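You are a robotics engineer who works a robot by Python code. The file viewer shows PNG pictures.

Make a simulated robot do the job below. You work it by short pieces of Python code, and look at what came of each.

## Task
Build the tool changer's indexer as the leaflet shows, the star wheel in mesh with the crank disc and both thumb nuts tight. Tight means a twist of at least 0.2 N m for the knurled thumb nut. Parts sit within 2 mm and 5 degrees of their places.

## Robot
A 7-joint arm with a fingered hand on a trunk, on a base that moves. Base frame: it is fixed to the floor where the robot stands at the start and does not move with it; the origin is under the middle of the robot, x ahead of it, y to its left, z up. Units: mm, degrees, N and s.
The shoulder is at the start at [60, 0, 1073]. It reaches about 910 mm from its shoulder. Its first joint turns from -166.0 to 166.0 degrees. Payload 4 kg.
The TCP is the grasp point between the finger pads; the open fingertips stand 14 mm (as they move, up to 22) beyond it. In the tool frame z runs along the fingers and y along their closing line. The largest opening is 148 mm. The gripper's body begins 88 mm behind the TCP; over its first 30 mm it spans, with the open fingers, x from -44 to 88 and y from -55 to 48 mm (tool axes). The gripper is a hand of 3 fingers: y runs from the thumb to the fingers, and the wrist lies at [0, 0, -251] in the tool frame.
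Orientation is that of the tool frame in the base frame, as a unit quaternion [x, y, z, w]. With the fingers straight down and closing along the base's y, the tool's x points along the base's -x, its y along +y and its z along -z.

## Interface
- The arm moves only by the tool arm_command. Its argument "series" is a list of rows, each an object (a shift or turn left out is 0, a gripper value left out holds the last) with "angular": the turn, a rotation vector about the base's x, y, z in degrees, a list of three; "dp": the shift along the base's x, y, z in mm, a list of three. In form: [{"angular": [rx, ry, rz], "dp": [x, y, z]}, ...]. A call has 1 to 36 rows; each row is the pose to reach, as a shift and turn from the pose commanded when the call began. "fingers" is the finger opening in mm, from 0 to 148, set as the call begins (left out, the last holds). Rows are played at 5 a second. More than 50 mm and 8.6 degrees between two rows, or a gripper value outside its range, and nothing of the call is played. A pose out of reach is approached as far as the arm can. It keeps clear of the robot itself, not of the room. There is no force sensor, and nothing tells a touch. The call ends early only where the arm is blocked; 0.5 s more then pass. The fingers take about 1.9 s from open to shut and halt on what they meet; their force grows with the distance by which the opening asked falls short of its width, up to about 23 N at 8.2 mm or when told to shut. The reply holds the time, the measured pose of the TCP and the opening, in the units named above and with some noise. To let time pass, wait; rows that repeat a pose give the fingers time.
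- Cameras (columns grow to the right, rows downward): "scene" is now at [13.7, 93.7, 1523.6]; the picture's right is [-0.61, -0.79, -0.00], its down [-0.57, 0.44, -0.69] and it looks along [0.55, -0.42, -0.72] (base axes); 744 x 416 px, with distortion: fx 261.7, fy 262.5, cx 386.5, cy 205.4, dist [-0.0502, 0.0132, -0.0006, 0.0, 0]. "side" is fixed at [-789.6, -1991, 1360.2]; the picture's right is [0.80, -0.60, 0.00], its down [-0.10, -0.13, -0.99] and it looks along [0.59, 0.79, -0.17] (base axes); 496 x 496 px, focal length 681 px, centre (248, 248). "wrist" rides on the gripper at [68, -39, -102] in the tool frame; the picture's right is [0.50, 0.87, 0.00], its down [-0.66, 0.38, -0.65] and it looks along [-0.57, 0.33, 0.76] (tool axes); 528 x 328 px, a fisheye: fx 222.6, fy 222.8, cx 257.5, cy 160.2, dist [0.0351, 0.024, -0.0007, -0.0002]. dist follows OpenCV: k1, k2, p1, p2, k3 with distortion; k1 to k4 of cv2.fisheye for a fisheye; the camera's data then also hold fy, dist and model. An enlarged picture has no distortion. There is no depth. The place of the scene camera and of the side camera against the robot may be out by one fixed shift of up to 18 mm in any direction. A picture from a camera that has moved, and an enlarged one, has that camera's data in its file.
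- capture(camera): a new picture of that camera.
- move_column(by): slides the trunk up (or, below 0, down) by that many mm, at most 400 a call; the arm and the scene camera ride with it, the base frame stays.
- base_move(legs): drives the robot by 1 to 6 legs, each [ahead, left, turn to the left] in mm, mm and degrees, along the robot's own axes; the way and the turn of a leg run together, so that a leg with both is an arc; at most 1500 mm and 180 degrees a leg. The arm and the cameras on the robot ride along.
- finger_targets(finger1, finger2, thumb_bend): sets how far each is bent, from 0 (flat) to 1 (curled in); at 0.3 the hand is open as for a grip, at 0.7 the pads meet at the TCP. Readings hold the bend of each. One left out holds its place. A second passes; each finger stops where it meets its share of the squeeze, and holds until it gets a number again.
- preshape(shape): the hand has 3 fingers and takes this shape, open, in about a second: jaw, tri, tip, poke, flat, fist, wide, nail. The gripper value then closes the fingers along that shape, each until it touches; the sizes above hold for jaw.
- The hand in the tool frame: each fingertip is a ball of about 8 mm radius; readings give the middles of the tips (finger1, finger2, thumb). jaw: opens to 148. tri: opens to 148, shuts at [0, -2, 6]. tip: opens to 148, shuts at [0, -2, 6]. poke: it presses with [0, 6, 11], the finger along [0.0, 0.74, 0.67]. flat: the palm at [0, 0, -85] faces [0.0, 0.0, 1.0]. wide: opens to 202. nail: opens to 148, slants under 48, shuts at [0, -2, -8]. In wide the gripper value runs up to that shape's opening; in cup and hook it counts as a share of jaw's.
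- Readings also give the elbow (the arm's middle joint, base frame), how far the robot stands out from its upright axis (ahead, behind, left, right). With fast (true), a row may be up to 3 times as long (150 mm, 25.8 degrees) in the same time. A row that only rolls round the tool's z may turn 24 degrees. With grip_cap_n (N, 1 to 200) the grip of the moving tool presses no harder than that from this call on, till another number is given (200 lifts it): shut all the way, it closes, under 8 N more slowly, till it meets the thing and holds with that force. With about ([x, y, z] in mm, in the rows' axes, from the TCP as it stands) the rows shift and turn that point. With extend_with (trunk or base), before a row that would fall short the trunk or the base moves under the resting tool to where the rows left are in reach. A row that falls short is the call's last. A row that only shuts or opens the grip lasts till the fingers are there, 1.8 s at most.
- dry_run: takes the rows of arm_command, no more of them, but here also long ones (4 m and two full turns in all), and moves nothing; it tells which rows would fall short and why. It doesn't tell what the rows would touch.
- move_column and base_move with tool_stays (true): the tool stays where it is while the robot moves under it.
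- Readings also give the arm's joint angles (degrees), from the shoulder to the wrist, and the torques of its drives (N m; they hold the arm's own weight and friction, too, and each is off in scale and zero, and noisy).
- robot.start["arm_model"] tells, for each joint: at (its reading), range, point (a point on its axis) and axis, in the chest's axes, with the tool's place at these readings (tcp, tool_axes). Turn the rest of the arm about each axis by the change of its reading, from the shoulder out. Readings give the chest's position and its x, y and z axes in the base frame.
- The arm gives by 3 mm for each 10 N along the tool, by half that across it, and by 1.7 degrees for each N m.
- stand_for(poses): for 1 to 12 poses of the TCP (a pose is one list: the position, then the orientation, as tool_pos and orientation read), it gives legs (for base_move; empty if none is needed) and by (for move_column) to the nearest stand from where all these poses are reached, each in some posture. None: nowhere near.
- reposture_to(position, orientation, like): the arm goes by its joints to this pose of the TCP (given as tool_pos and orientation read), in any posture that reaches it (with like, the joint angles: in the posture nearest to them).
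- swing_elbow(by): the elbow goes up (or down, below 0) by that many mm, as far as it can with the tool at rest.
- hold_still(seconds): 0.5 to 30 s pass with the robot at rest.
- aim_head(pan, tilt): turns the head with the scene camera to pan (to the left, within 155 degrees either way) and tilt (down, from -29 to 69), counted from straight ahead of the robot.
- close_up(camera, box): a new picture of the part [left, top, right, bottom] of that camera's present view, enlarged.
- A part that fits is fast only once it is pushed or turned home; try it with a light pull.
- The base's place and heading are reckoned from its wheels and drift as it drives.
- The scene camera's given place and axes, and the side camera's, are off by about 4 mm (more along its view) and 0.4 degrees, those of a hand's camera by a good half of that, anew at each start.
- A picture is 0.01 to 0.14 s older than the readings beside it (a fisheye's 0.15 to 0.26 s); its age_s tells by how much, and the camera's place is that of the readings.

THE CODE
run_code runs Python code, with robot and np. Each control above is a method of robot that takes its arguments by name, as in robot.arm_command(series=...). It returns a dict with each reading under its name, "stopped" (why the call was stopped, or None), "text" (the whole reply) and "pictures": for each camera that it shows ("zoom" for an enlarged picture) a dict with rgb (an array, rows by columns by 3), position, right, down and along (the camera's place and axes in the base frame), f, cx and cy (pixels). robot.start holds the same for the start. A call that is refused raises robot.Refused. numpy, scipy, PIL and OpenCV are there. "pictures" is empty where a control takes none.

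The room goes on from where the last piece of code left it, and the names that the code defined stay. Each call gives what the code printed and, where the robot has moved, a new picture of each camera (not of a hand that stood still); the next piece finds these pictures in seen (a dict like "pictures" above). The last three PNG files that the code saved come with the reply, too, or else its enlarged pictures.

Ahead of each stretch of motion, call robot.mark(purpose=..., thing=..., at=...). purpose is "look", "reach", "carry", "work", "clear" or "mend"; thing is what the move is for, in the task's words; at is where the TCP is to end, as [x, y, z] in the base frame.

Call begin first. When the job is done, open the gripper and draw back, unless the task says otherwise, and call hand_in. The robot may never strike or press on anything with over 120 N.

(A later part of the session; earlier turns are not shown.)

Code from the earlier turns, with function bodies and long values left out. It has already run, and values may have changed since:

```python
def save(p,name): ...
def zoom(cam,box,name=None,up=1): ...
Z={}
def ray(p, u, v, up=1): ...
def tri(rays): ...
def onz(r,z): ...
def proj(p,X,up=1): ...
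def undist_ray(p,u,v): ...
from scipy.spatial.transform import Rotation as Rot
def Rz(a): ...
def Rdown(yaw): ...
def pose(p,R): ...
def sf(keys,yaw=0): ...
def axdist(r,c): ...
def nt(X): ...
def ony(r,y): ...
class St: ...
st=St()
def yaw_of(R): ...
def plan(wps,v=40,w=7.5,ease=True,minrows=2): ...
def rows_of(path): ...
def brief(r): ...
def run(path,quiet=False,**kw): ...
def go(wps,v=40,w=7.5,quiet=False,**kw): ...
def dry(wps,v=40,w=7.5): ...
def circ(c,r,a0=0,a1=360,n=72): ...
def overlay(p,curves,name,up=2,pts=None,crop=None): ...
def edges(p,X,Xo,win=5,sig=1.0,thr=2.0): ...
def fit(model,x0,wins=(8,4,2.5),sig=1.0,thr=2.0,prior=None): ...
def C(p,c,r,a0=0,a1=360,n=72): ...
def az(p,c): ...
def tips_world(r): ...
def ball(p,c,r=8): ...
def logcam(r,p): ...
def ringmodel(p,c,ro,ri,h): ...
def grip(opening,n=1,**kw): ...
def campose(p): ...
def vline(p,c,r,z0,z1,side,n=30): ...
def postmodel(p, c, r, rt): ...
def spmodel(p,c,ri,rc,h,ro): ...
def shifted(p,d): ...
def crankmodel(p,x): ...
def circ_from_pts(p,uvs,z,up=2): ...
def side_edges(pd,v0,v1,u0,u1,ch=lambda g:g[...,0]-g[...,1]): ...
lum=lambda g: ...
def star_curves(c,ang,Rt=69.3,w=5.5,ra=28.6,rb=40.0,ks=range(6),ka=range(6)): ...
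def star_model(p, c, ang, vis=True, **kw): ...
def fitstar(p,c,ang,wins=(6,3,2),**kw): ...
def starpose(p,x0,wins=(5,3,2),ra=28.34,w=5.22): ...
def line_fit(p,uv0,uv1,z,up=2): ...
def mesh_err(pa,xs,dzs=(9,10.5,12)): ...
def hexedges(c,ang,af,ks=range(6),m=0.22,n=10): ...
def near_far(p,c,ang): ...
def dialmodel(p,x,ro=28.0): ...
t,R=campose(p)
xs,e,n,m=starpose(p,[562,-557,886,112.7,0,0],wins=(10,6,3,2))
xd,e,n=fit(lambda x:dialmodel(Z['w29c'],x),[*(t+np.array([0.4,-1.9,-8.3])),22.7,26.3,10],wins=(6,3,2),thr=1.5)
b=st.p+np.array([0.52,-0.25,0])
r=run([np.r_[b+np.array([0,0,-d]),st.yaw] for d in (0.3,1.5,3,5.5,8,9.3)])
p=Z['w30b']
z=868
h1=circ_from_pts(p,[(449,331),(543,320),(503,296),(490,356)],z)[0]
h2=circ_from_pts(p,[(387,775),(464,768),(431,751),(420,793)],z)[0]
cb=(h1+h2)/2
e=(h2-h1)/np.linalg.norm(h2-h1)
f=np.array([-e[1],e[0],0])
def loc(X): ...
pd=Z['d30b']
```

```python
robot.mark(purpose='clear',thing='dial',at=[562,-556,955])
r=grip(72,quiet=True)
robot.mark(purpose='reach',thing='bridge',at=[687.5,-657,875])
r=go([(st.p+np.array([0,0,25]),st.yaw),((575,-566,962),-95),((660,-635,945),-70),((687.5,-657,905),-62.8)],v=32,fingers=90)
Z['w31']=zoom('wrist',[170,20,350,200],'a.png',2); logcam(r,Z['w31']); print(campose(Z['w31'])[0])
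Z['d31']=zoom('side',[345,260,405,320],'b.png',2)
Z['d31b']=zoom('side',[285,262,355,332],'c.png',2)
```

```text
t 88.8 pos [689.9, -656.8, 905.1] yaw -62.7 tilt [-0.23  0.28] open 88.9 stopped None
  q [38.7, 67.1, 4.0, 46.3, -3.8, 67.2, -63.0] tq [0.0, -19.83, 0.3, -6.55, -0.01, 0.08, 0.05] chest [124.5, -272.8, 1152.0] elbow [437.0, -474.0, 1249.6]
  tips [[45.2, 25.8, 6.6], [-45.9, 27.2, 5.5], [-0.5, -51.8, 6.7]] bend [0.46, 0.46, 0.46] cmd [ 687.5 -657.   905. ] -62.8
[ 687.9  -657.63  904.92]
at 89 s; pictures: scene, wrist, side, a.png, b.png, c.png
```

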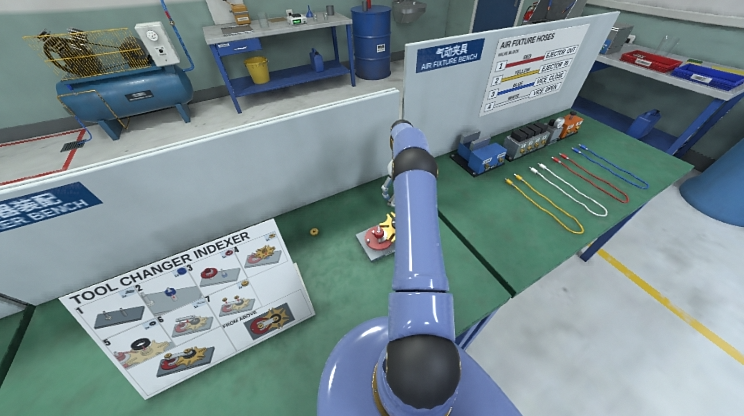

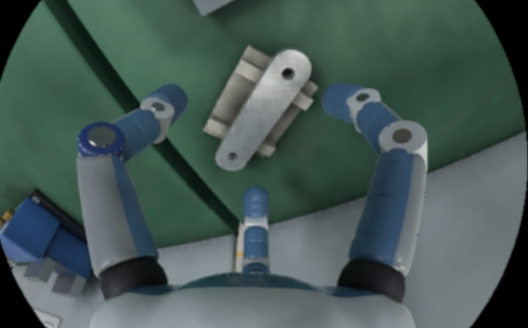

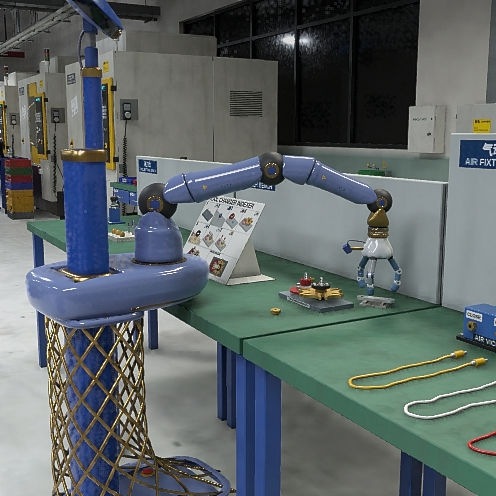

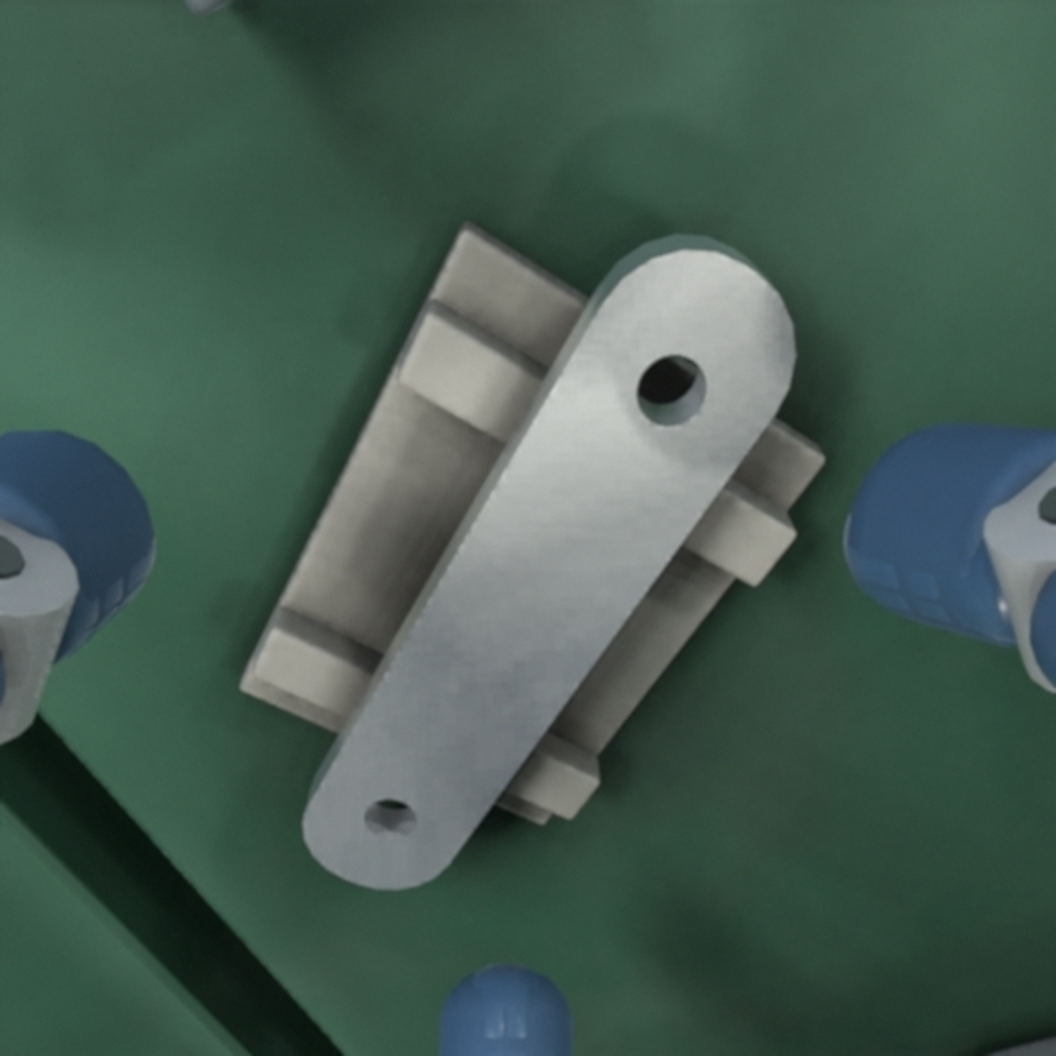

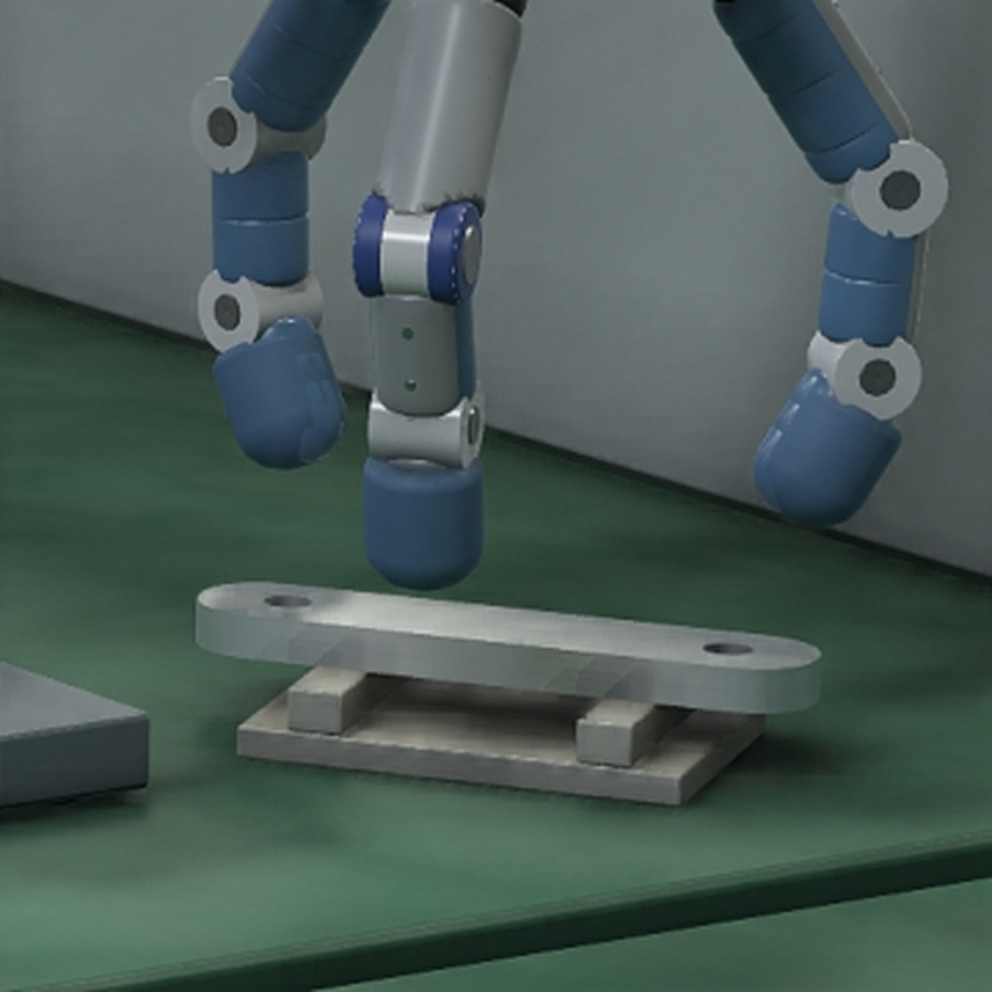

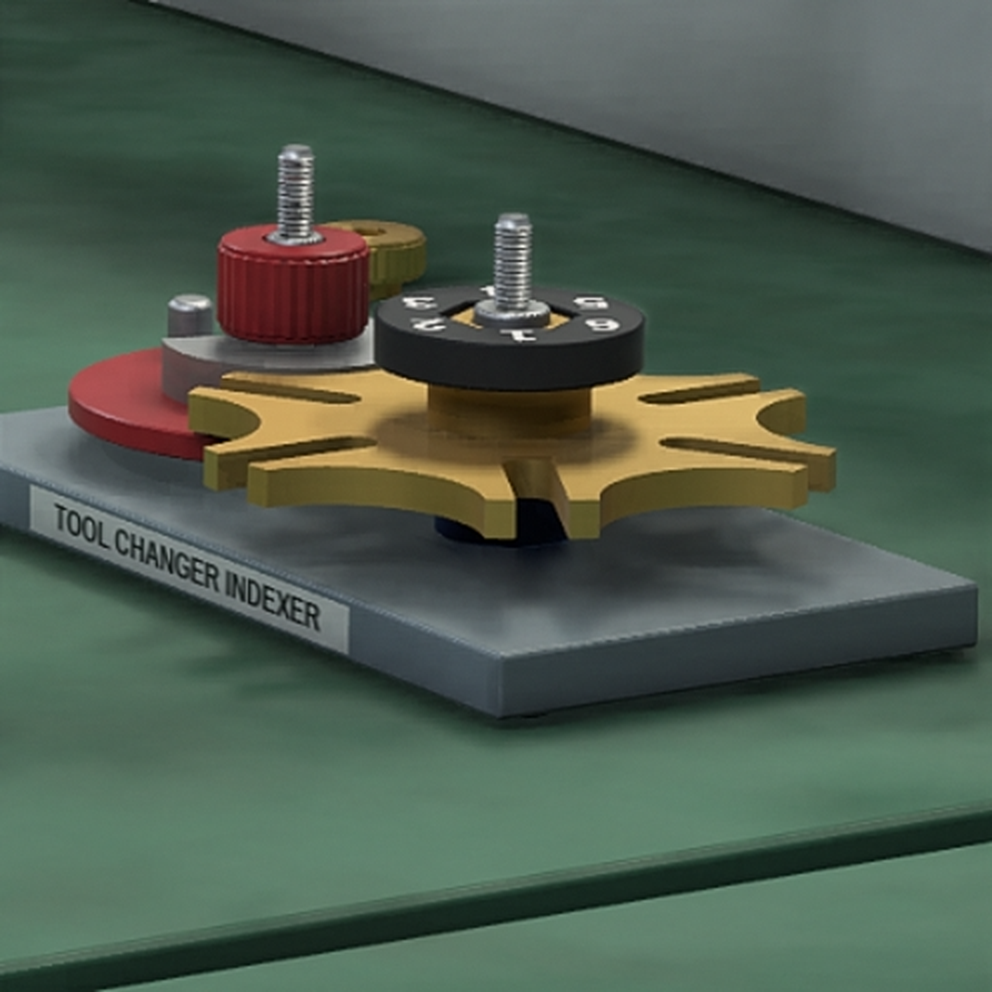

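```python
def bridge_curves(x,hw=13.1,rh=4.4,parts=('h1','h2','sp','sm')):
    c=np.array(x[:3]); a=np.radians(x[3]); e=np.array([np.cos(a),np.sin(a),0]); f=np.array([-e[1],e[0],0])
    Rm=Rot.from_rotvec(np.radians(x[4])*e+np.radians(x[5])*f).as_matrix() if len(x)>4 else np.eye(3)
    out=[]
    s=np.linspace(-30,30,30)[:,None]
    D={'h1':(circ(40*e,rh,n=36),circ(40*e,rh,1,361,36)),'h2':(circ(-40*e,rh,n=36),circ(-40*e,rh,1,361,36)),'sp':(s*e+hw*f,(s+0.2)*e+hw*f),'sm':(s*e-hw*f,(s+0.2)*e-hw*f)}
    return [(c+D[k][0]@Rm.T,c+D[k][1]@Rm.T) for k in parts]
p=Z['w31']; t,R=campose(p)
for z in (866,868):
    h1=onz(ray(p,672,390,2),z); h2=onz(ray(p,391,818,2),z); print(z,np.linalg.norm(h1-h2),(h1+h2)/2,np.degrees(np.arctan2(*(h1-h2)[1::-1])))
xb,e,n=fit(lambda x:[(p,X,Xo) for X,Xo in bridge_curves(x[:4],hw=x[4],rh=x[5])],[*((h1+h2)/2),np.degrees(np.arctan2(*(h1-h2)[1::-1])),13.1,4.4],wins=(4,2.5,1.5),thr=2); print(xb,e,n,'rel tool',R.T@(xb[:3]-t),yaw_of(R))
overlay(p,[q[0] for q in bridge_curves(xb[:4],hw=xb[4],rh=xb[5])],'a.png',2)
```

```text
866 80.80109024241227 [ 691.36 -659.56  866.  ] 117.14991570817601
868 79.65821767887037 [ 690.39 -658.94  868.  ] 117.14991570817588
[ 690.59 -659.23  867.79  117.14   13.06    4.27] 0.03600883439407577 125 rel tool [-2.87  1.75 37.12] -62.74595873361681
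at 89 s; pictures: a.png
```

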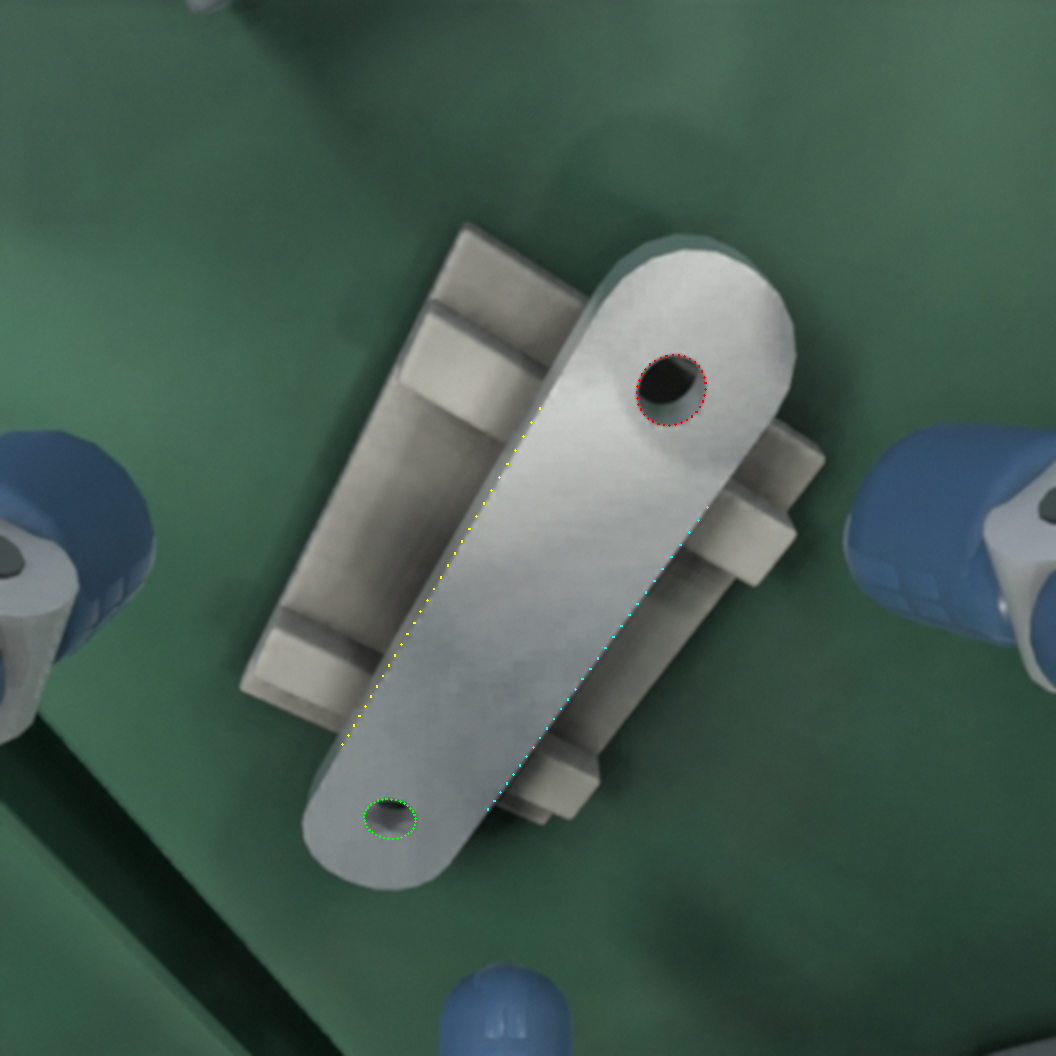

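```python
r=go([(st.p+np.array([0.9,-0.9,-30.8]),st.yaw)],v=11,quiet=True)
r=robot.finger_targets(finger1=0.511,finger2=0.511,thumb_bend=0.68); brief(r); print([l for l in r['text'].split('\n') if l.split(':')[0] not in r])
Z['w32']=zoom('wrist',[160,30,360,230],'a.png',2); logcam(r,Z['w32']); print(campose(Z['w32'])[0])
Z['d32']=zoom('side',[345,265,405,325],'b.png',2)
```

```text
t 91.4 pos [690.5, -658.2, 874.1] yaw -62.8 tilt [-0.04  0.16] open 55.1 stopped None
  q [38.6, 70.2, 3.9, 45.4, -3.9, 64.7, -63.0] tq [0.07, -19.86, 0.46, -6.51, -0.09, 0.11, 0.0] chest [124.5, -272.7, 1152.0] elbow [446.0, -475.6, 1234.2]
  tips [[38.3, 21.8, 5.9], [-37.0, 21.4, 5.7], [-0.1, -37.6, 8.0]] bend [0.51, 0.51, 0.58] cmd [ 688.4 -657.9  874.2] -62.8
[]
[ 689.84 -657.71  874.47]
at 91 s; pictures: scene, wrist, side, a.png, b.png
```

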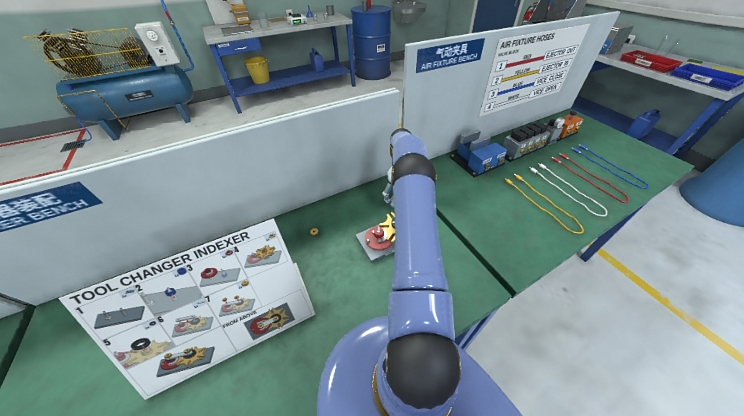

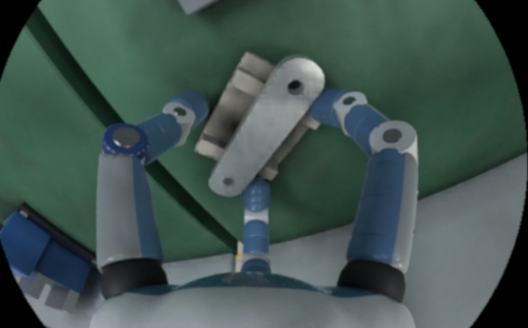

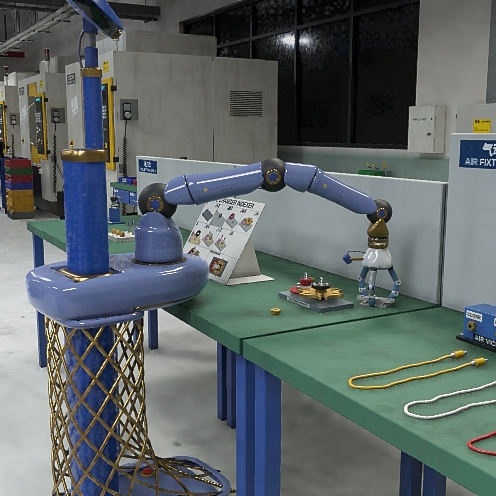

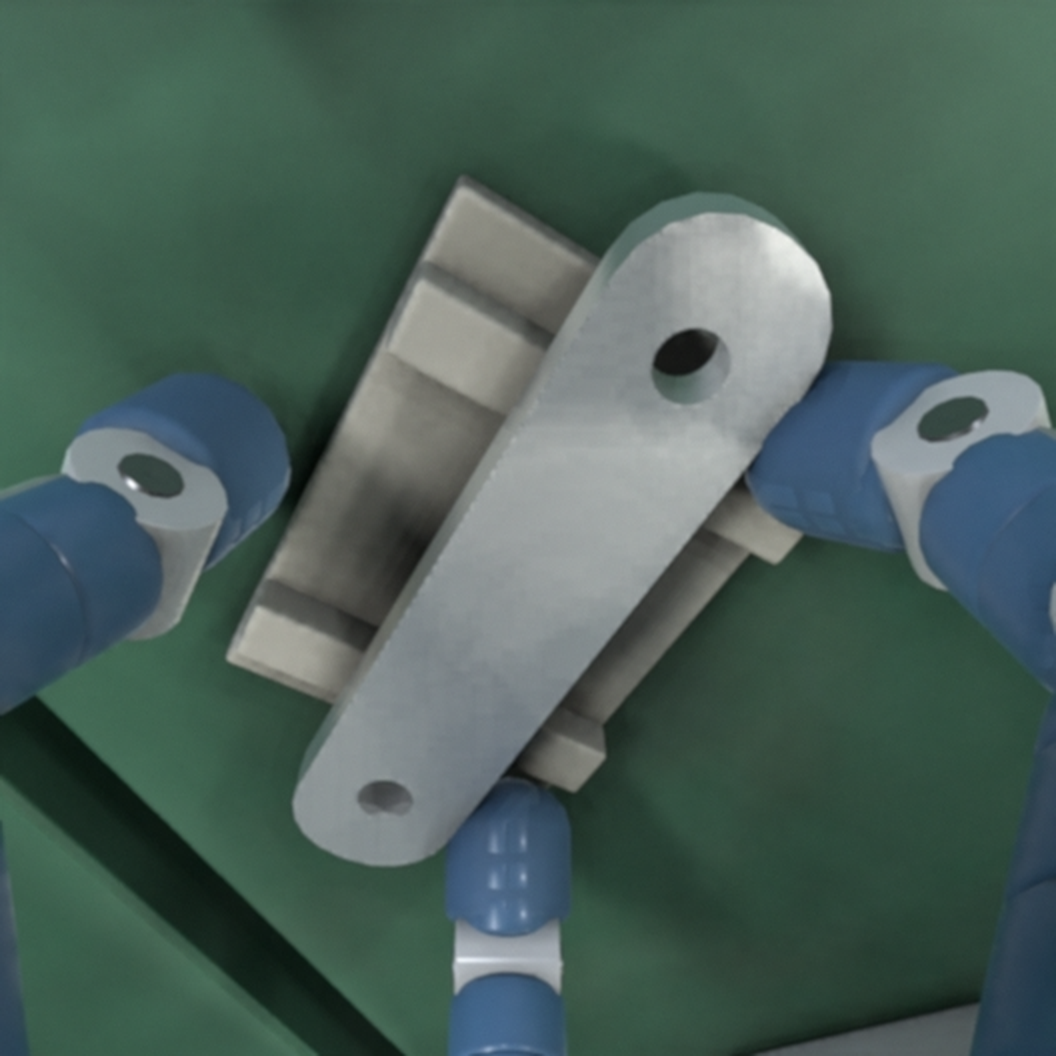

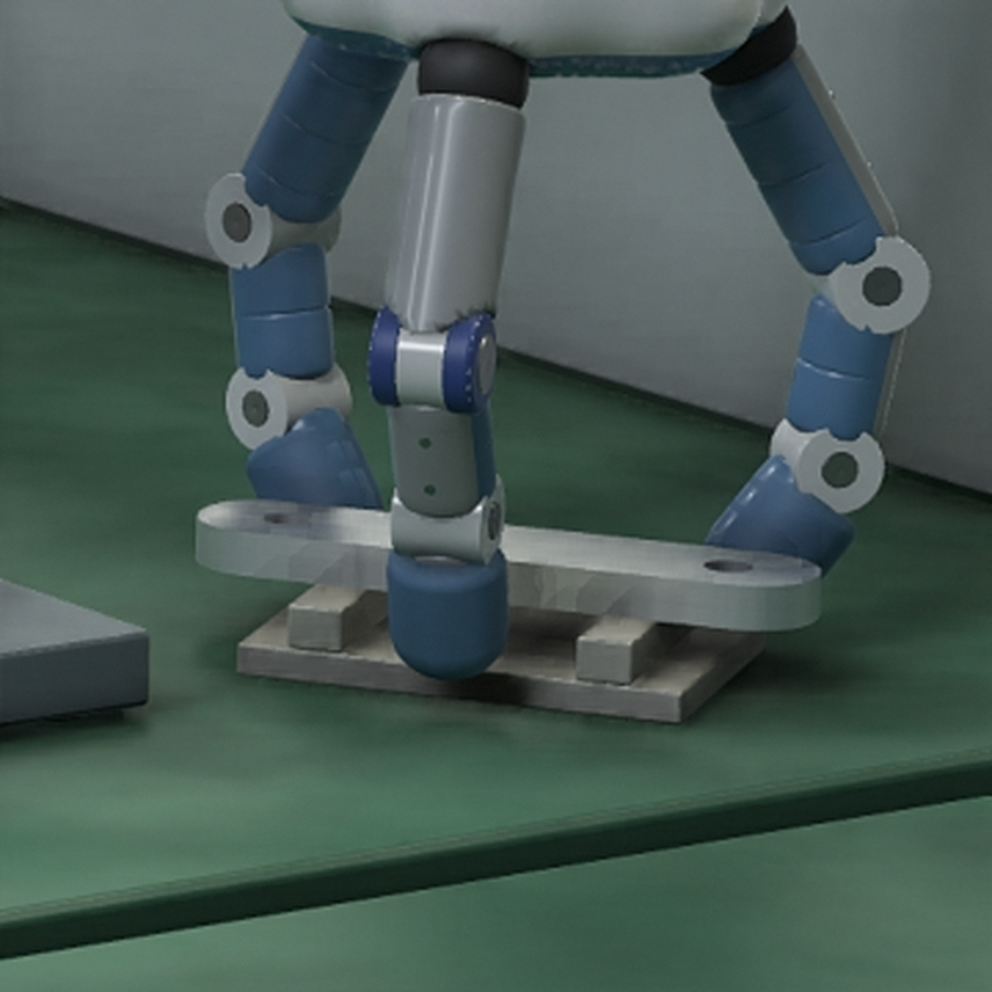

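```python
Z['w32']=zoom('wrist',[160,30,360,230],'a.png',2); print(Z['w32']['age_s'])
Z['d32']=zoom('side',[345,265,405,325],'b.png',2)
```

```text
0.189
at 91 s; pictures: a.png, b.png
```

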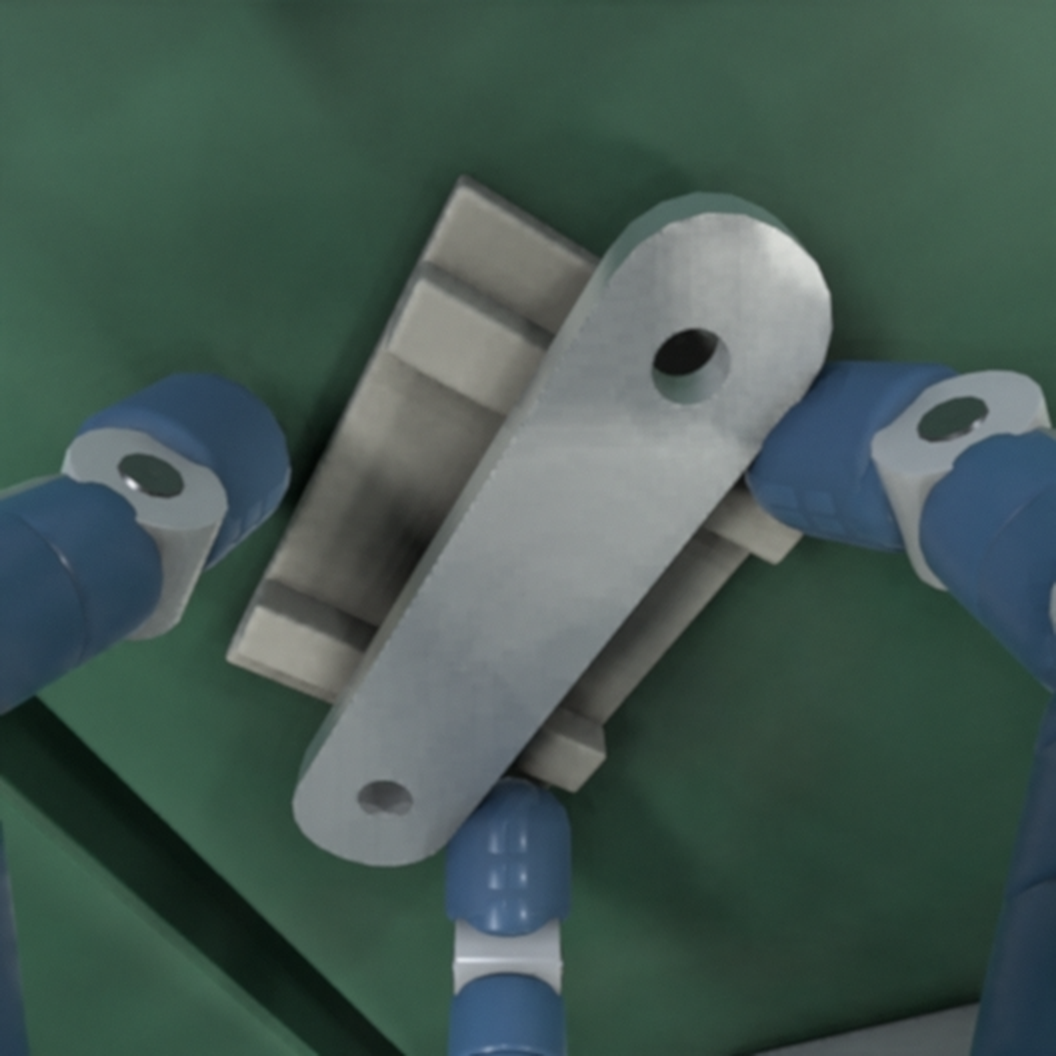

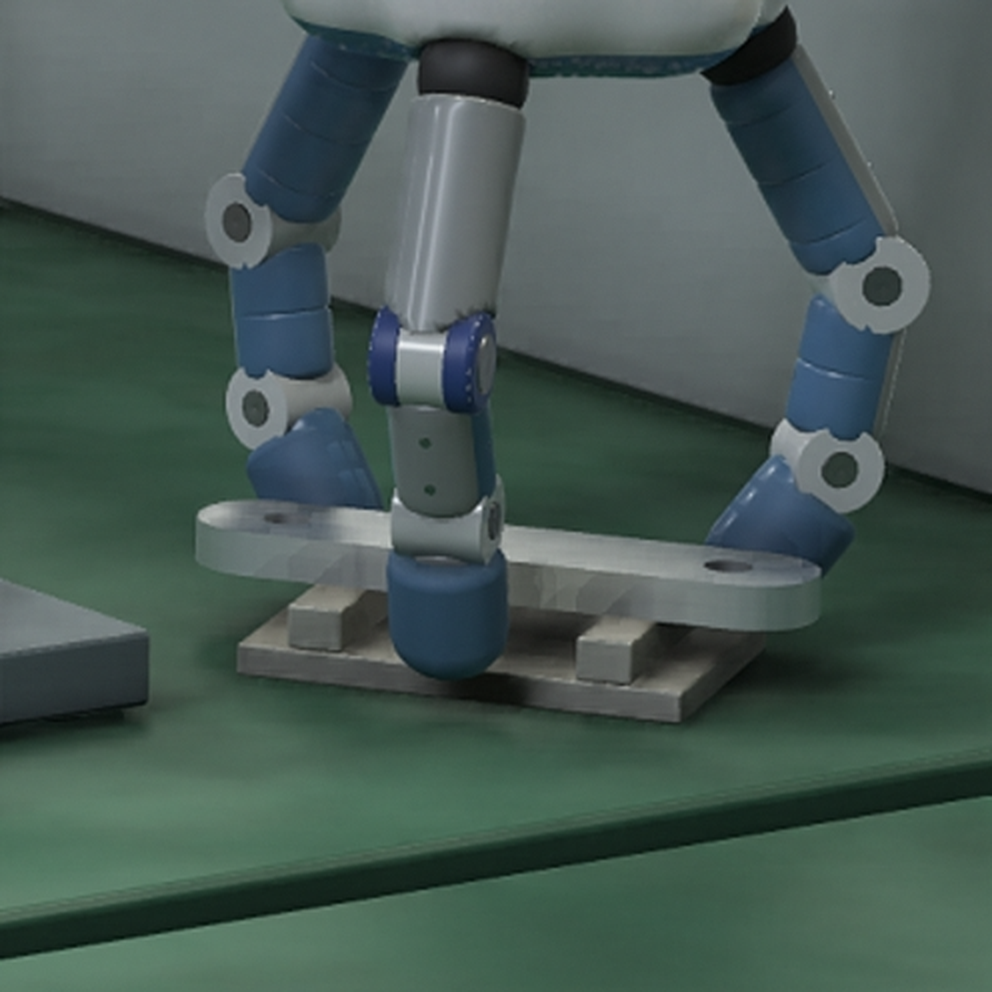

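```python
r=robot.hold_still(seconds=1.0); brief(r)
Z['w32']=zoom('wrist',[160,30,360,230],'a.png',2)
Z['d32']=zoom('side',[345,265,405,325],'b.png',2)
```

```text
t 92.4 pos [690.5, -658.3, 874.1] yaw -62.8 tilt [-0.04  0.16] open 40.0 stopped None
  q [38.6, 70.2, 3.9, 45.4, -3.9, 64.7, -63.0] tq [0.11, -19.8, 0.39, -6.58, -0.02, 0.05, 0.01] chest [124.5, -272.7, 1152.0] elbow [446.0, -475.6, 1234.2]
  tips [[38.3, 21.8, 5.9], [-37.0, 21.4, 5.7], [-0.5, -17.6, 7.4]] bend [0.51, 0.51, 0.66] cmd [ 688.4 -657.9  874.2] -62.8
at 92 s; pictures: scene, wrist, side, a.png, b.png
```

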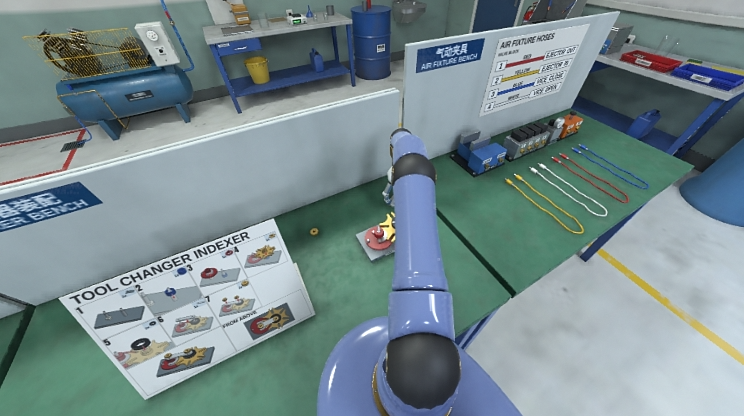

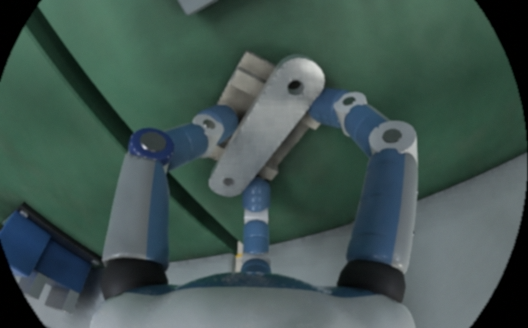

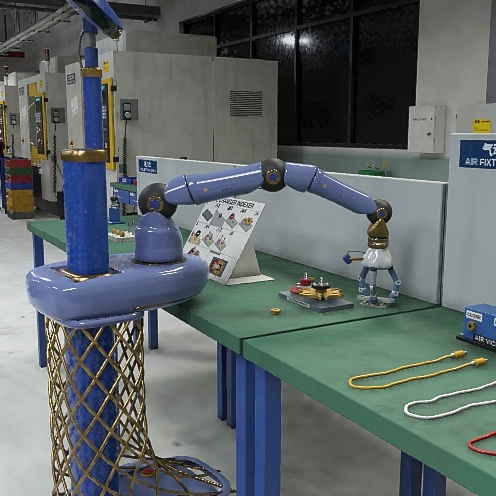

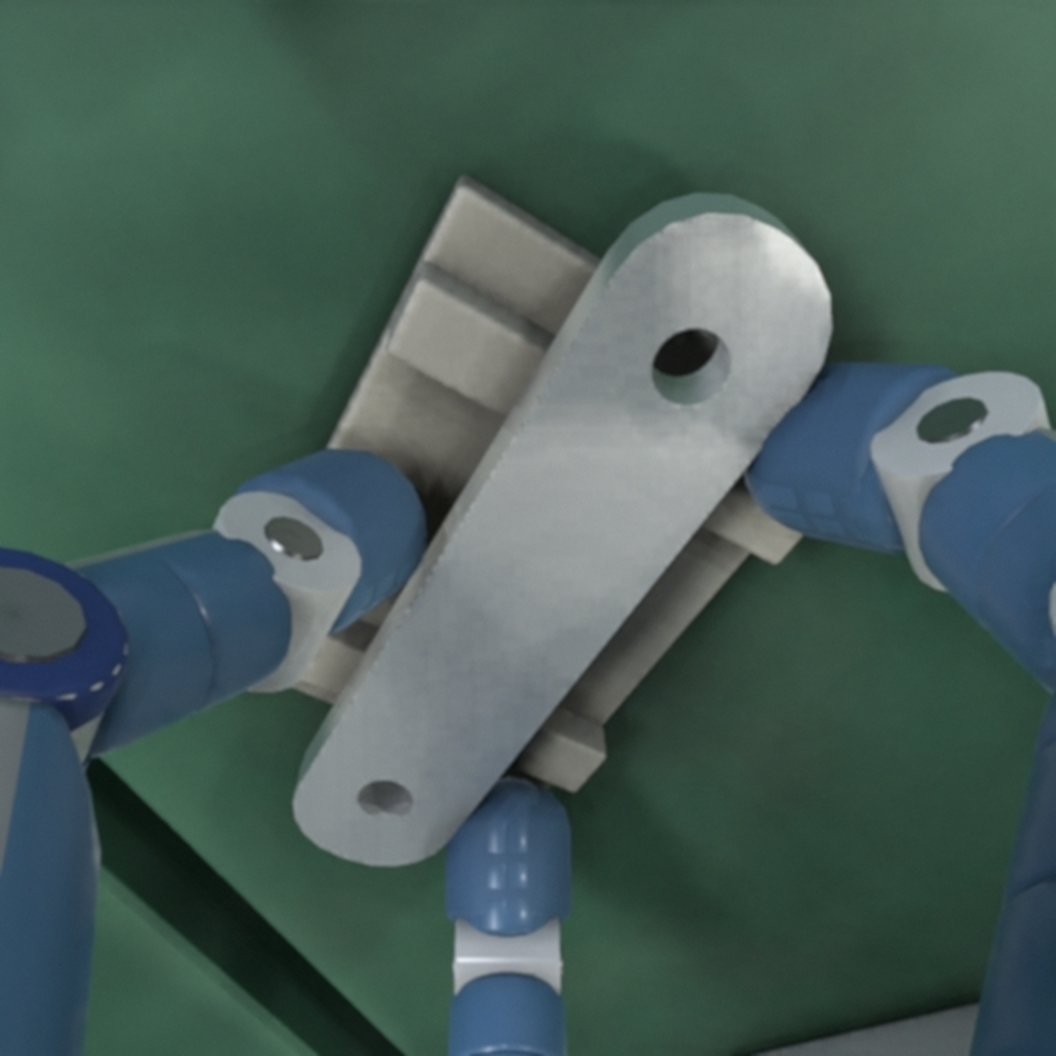

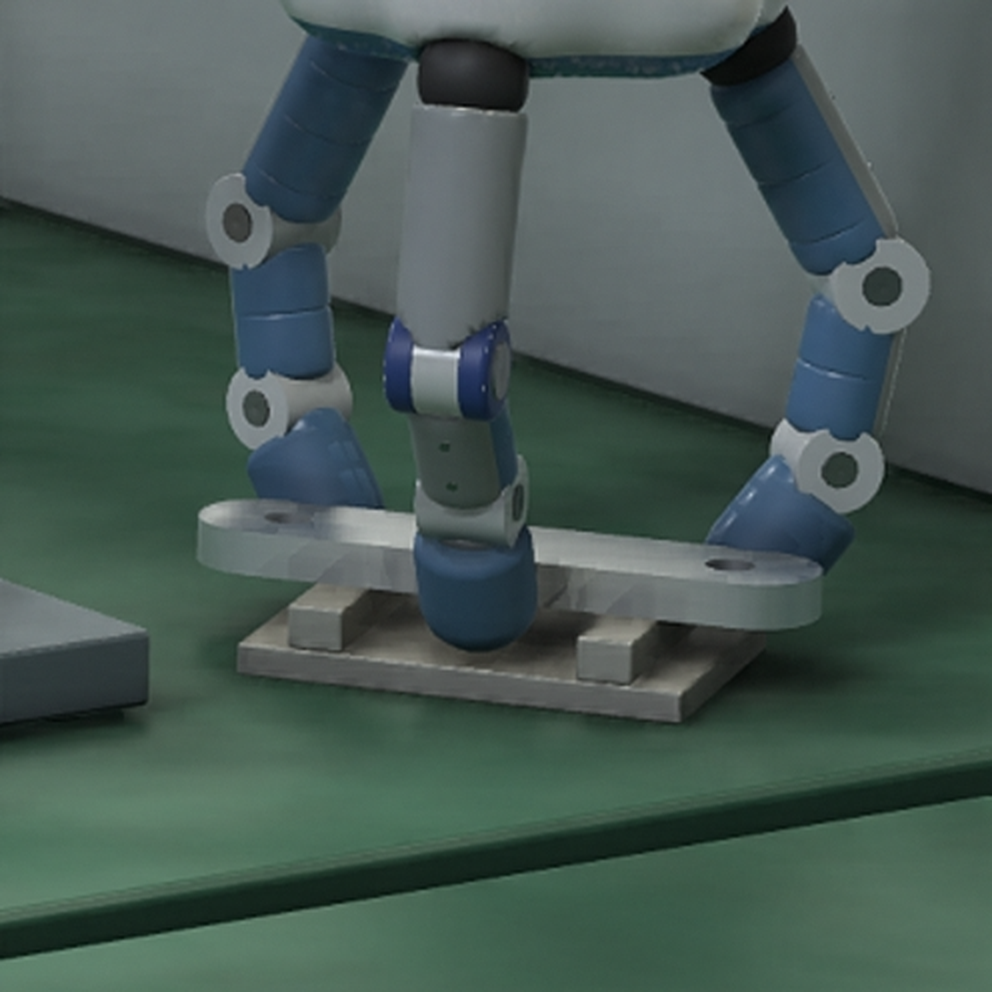

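```python
r=robot.hold_still(seconds=0.8); print(r['fingertips'],r['bend'])
robot.mark(purpose='carry',thing='bridge',at=[567,-517,925])
r=run([np.r_[st.p+np.array([0,0,d]),st.yaw] for d in (2,7,14,22)])
Z['w33']=zoom('wrist',[160,30,360,230],'a.png',2); logcam(r,Z['w33'])
Z['d33']=zoom('side',[345,260,405,320],'b.png',2)
def fitbridge(p,rel=(-1.6,2.0,6.5),ang=0,wins=(8,4,2.5,1.5),tilt=True):
    t,R=campose(p); x0=[*(t+R@np.array(rel)),180+yaw_of(R)+ang]+([0,0] if tilt else [])
    xb,e,n=fit(lambda x:[(p,X,Xo) for X,Xo in bridge_curves(x,hw=13.06,rh=4.27)],x0,wins=wins,thr=2)
    print(xb,e,n,'rel tool',R.T@(xb[:3]-t),'ang',xb[3]-180-yaw_of(R)); return xb
xb=fitbridge(Z['w32'],tilt=False); xb=fitbridge(Z['w33'],tilt=False)
overlay(Z['w33'],[q[0] for q in bridge_curves(xb,hw=13.06,rh=4.27)],'a.png',2)
```

```text
[[36.9, 22.8, 6.5], [-37.2, 23.6, 6.1], [0.1, -14.8, 7.7]] [0.51, 0.5, 0.68]
t 94.3 pos [689.2, -658.5, 897.5] yaw -62.8 tilt [-0.04  0.16] open 37.6 stopped None
  q [38.7, 67.8, 4.0, 46.1, -3.9, 66.3, -63.0] tq [0.0, -19.36, 0.46, -6.93, -0.06, 0.17, 0.03] chest [124.5, -272.7, 1152.0] elbow [438.9, -474.1, 1247.5]
  tips [[36.9, 22.8, 6.5], [-37.2, 23.6, 6.1], [0.1, -14.8, 7.7]] bend [0.51, 0.5, 0.68] cmd [ 688.4 -657.9  896.2] -62.8
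[ 689.95 -657.87  868.75  117.27] 0.0166241901586397 115 rel tool [-0.19  0.17  5.71] ang 0.0005455230242432663
[ 691.55 -656.16  891.12  117.39] 0.25033508313853725 122 rel tool [-0.58  3.45  6.72] ang 0.059219251676289275
at 94 s; pictures: scene, wrist, side, b.png, a.png
```

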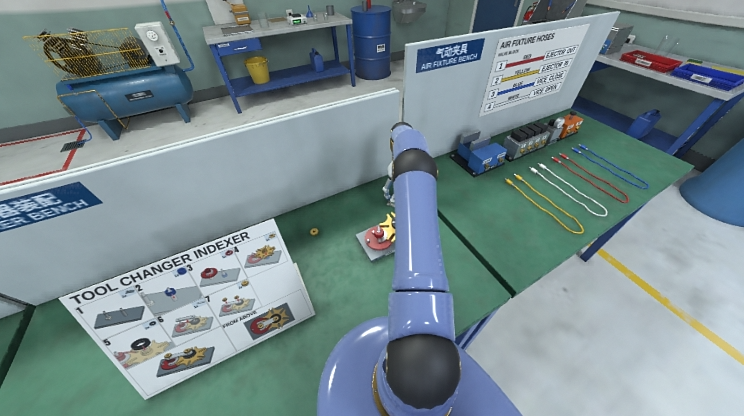

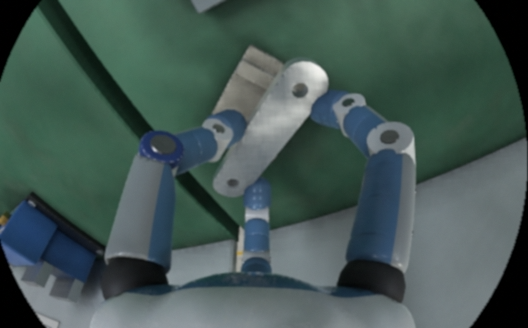

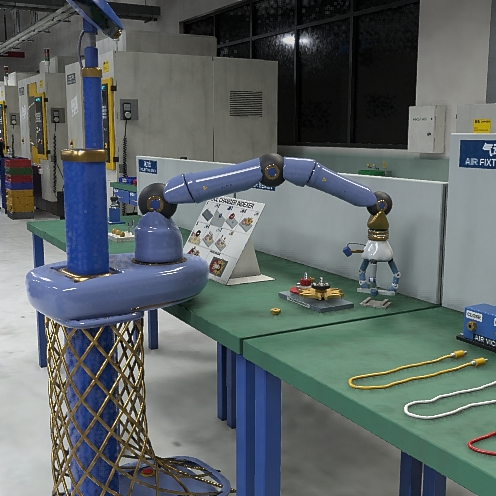

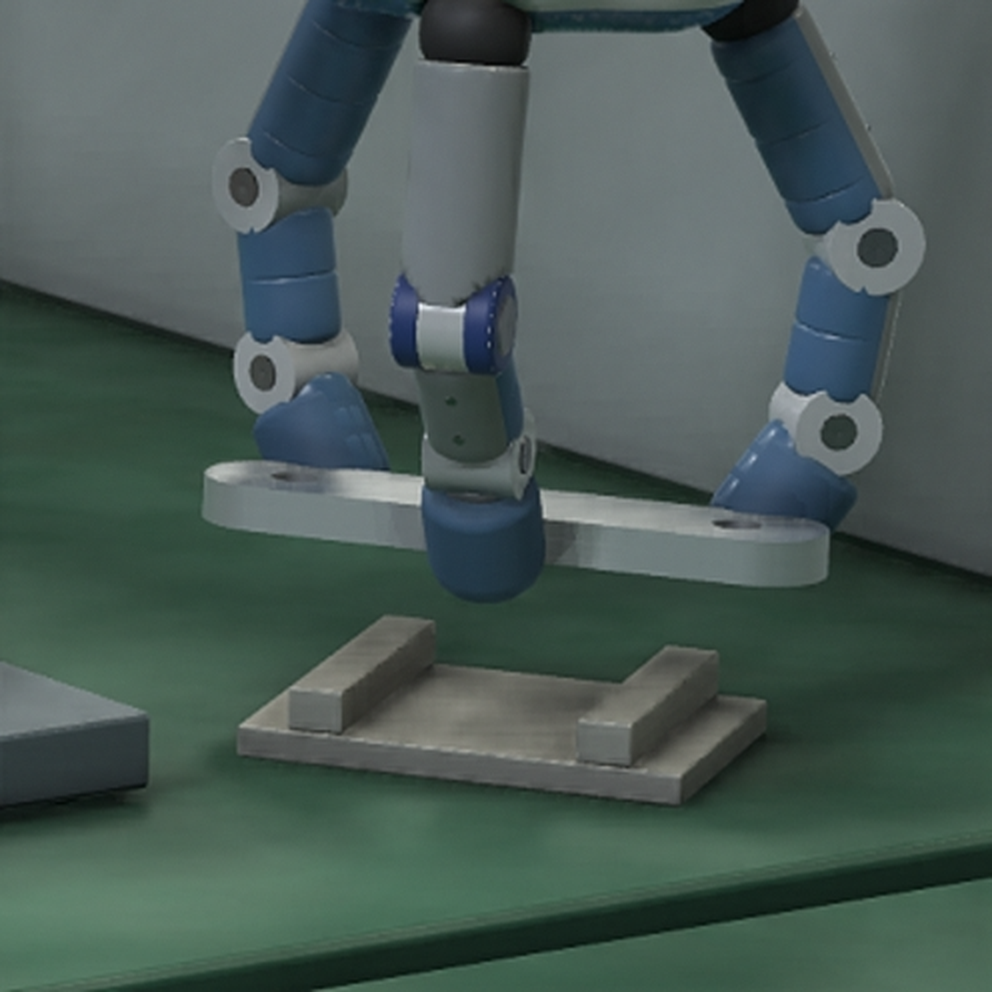

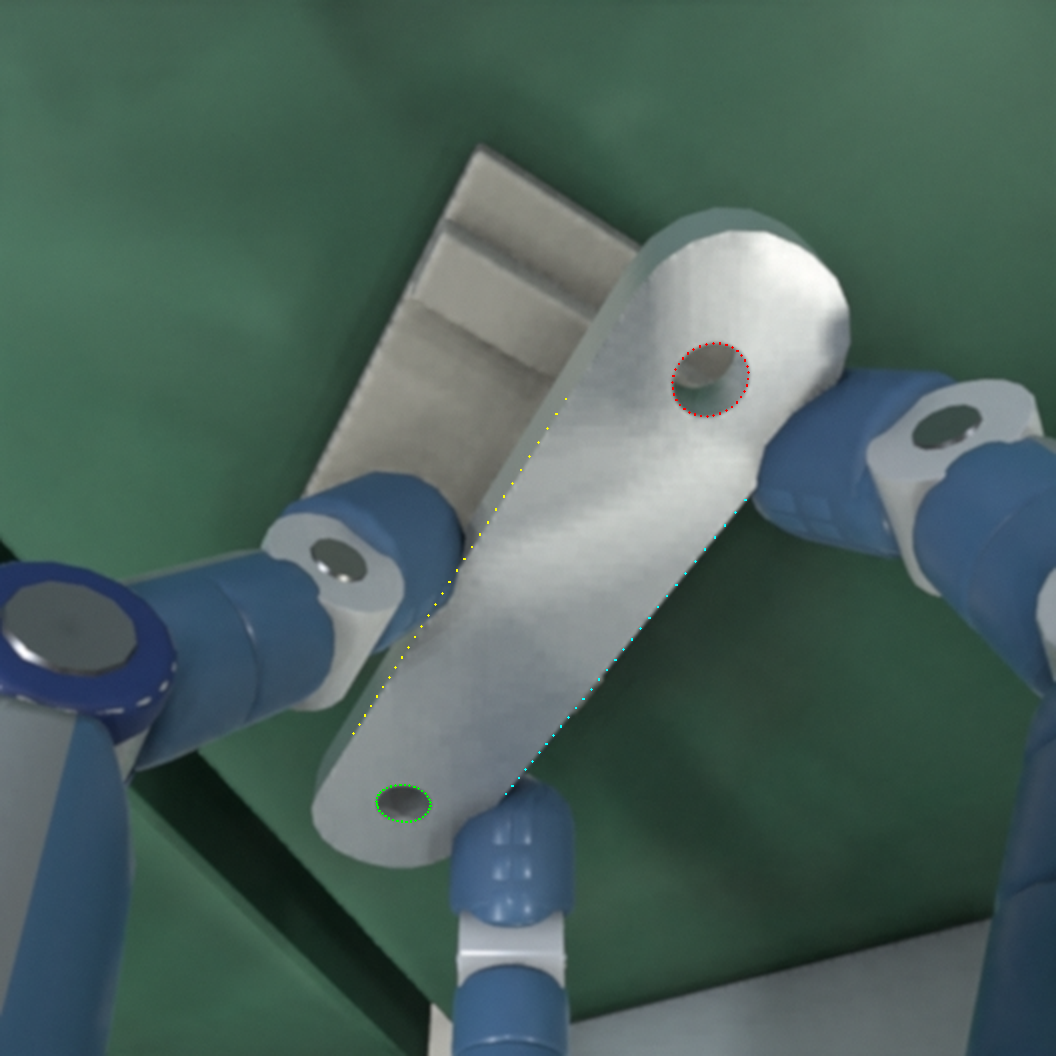

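```python
def bridge_pts(x,hw=13.06,rh=4.27,L=42.7,th=8.0):
    c=np.array(x[:3]); a=np.radians(x[3]); e=np.array([np.cos(a),np.sin(a),0]); f=np.array([-e[1],e[0],0])
    Rm=Rot.from_rotvec(np.radians(x[4])*e+np.radians(x[5])*f).as_matrix()
    M=Rm@np.c_[e,f,[0,0,1]]
    def T(P): return c+P@M.T
    def arc(cx,r,a0,a1,z=0,n=30): return (T(circ((cx,0,z),r,a0,a1,n)),T(circ((cx,0,z),r,a0+.5,a1+.5,n)))
    def seg(x0,x1,y,z=0,n=20):
        P=np.c_[np.linspace(x0,x1,n),np.full(n,y),np.full(n,z)]; return (T(P),T(P+[0.2,0,0]))
    return arc,seg
def bmodel(p,x,L=42.7):
    arc,seg=bridge_pts(x)
    # local +y = f ; thumb side is +f here (tool -y)
    cs=[arc(40,4.27,0,360),arc(-40,4.27,0,360),seg(-25,22,-13.06),arc(L,13.06,-60,60),arc(-L,13.06,110,230),seg(15,38,13.06),seg(15,38,13.06,-8),arc(L,13.06,0,80,-8)]
    return [(p,a,b) for a,b in cs]
for k,x0 in (('w32',[689.95,-657.87,868.75,117.27,0,0,42.7]),('w33',[691.55,-656.16,891.12,117.39,0,0,42.7])):
    p=Z[k]; t,R=campose(p)
    xb,e,n=fit(lambda x:bmodel(p,x[:6],x[6]),x0,wins=(4,3,2,1.5),thr=1.2); print(k,xb,e,n,'rel tool',R.T@(xb[:3]-t))
overlay(p,[q[1] for q in bmodel(p,xb[:6],xb[6])],'a.png',2)
Z['d33z']=zoom('side',[355,282,397,302],'b.png',2)
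```

```text
w32 [ 689.81 -657.82  869.04  117.34    0.01   -0.27   43.26] 0.22706537638664298 183 rel tool [-0.08  0.07  5.41]
w33 [ 691.1  -655.98  891.99  117.62    1.82   -0.61   43.22] 0.23730157705669203 198 rel tool [-0.22  3.13  5.84]
at 94 s; pictures: a.png, b.png
```

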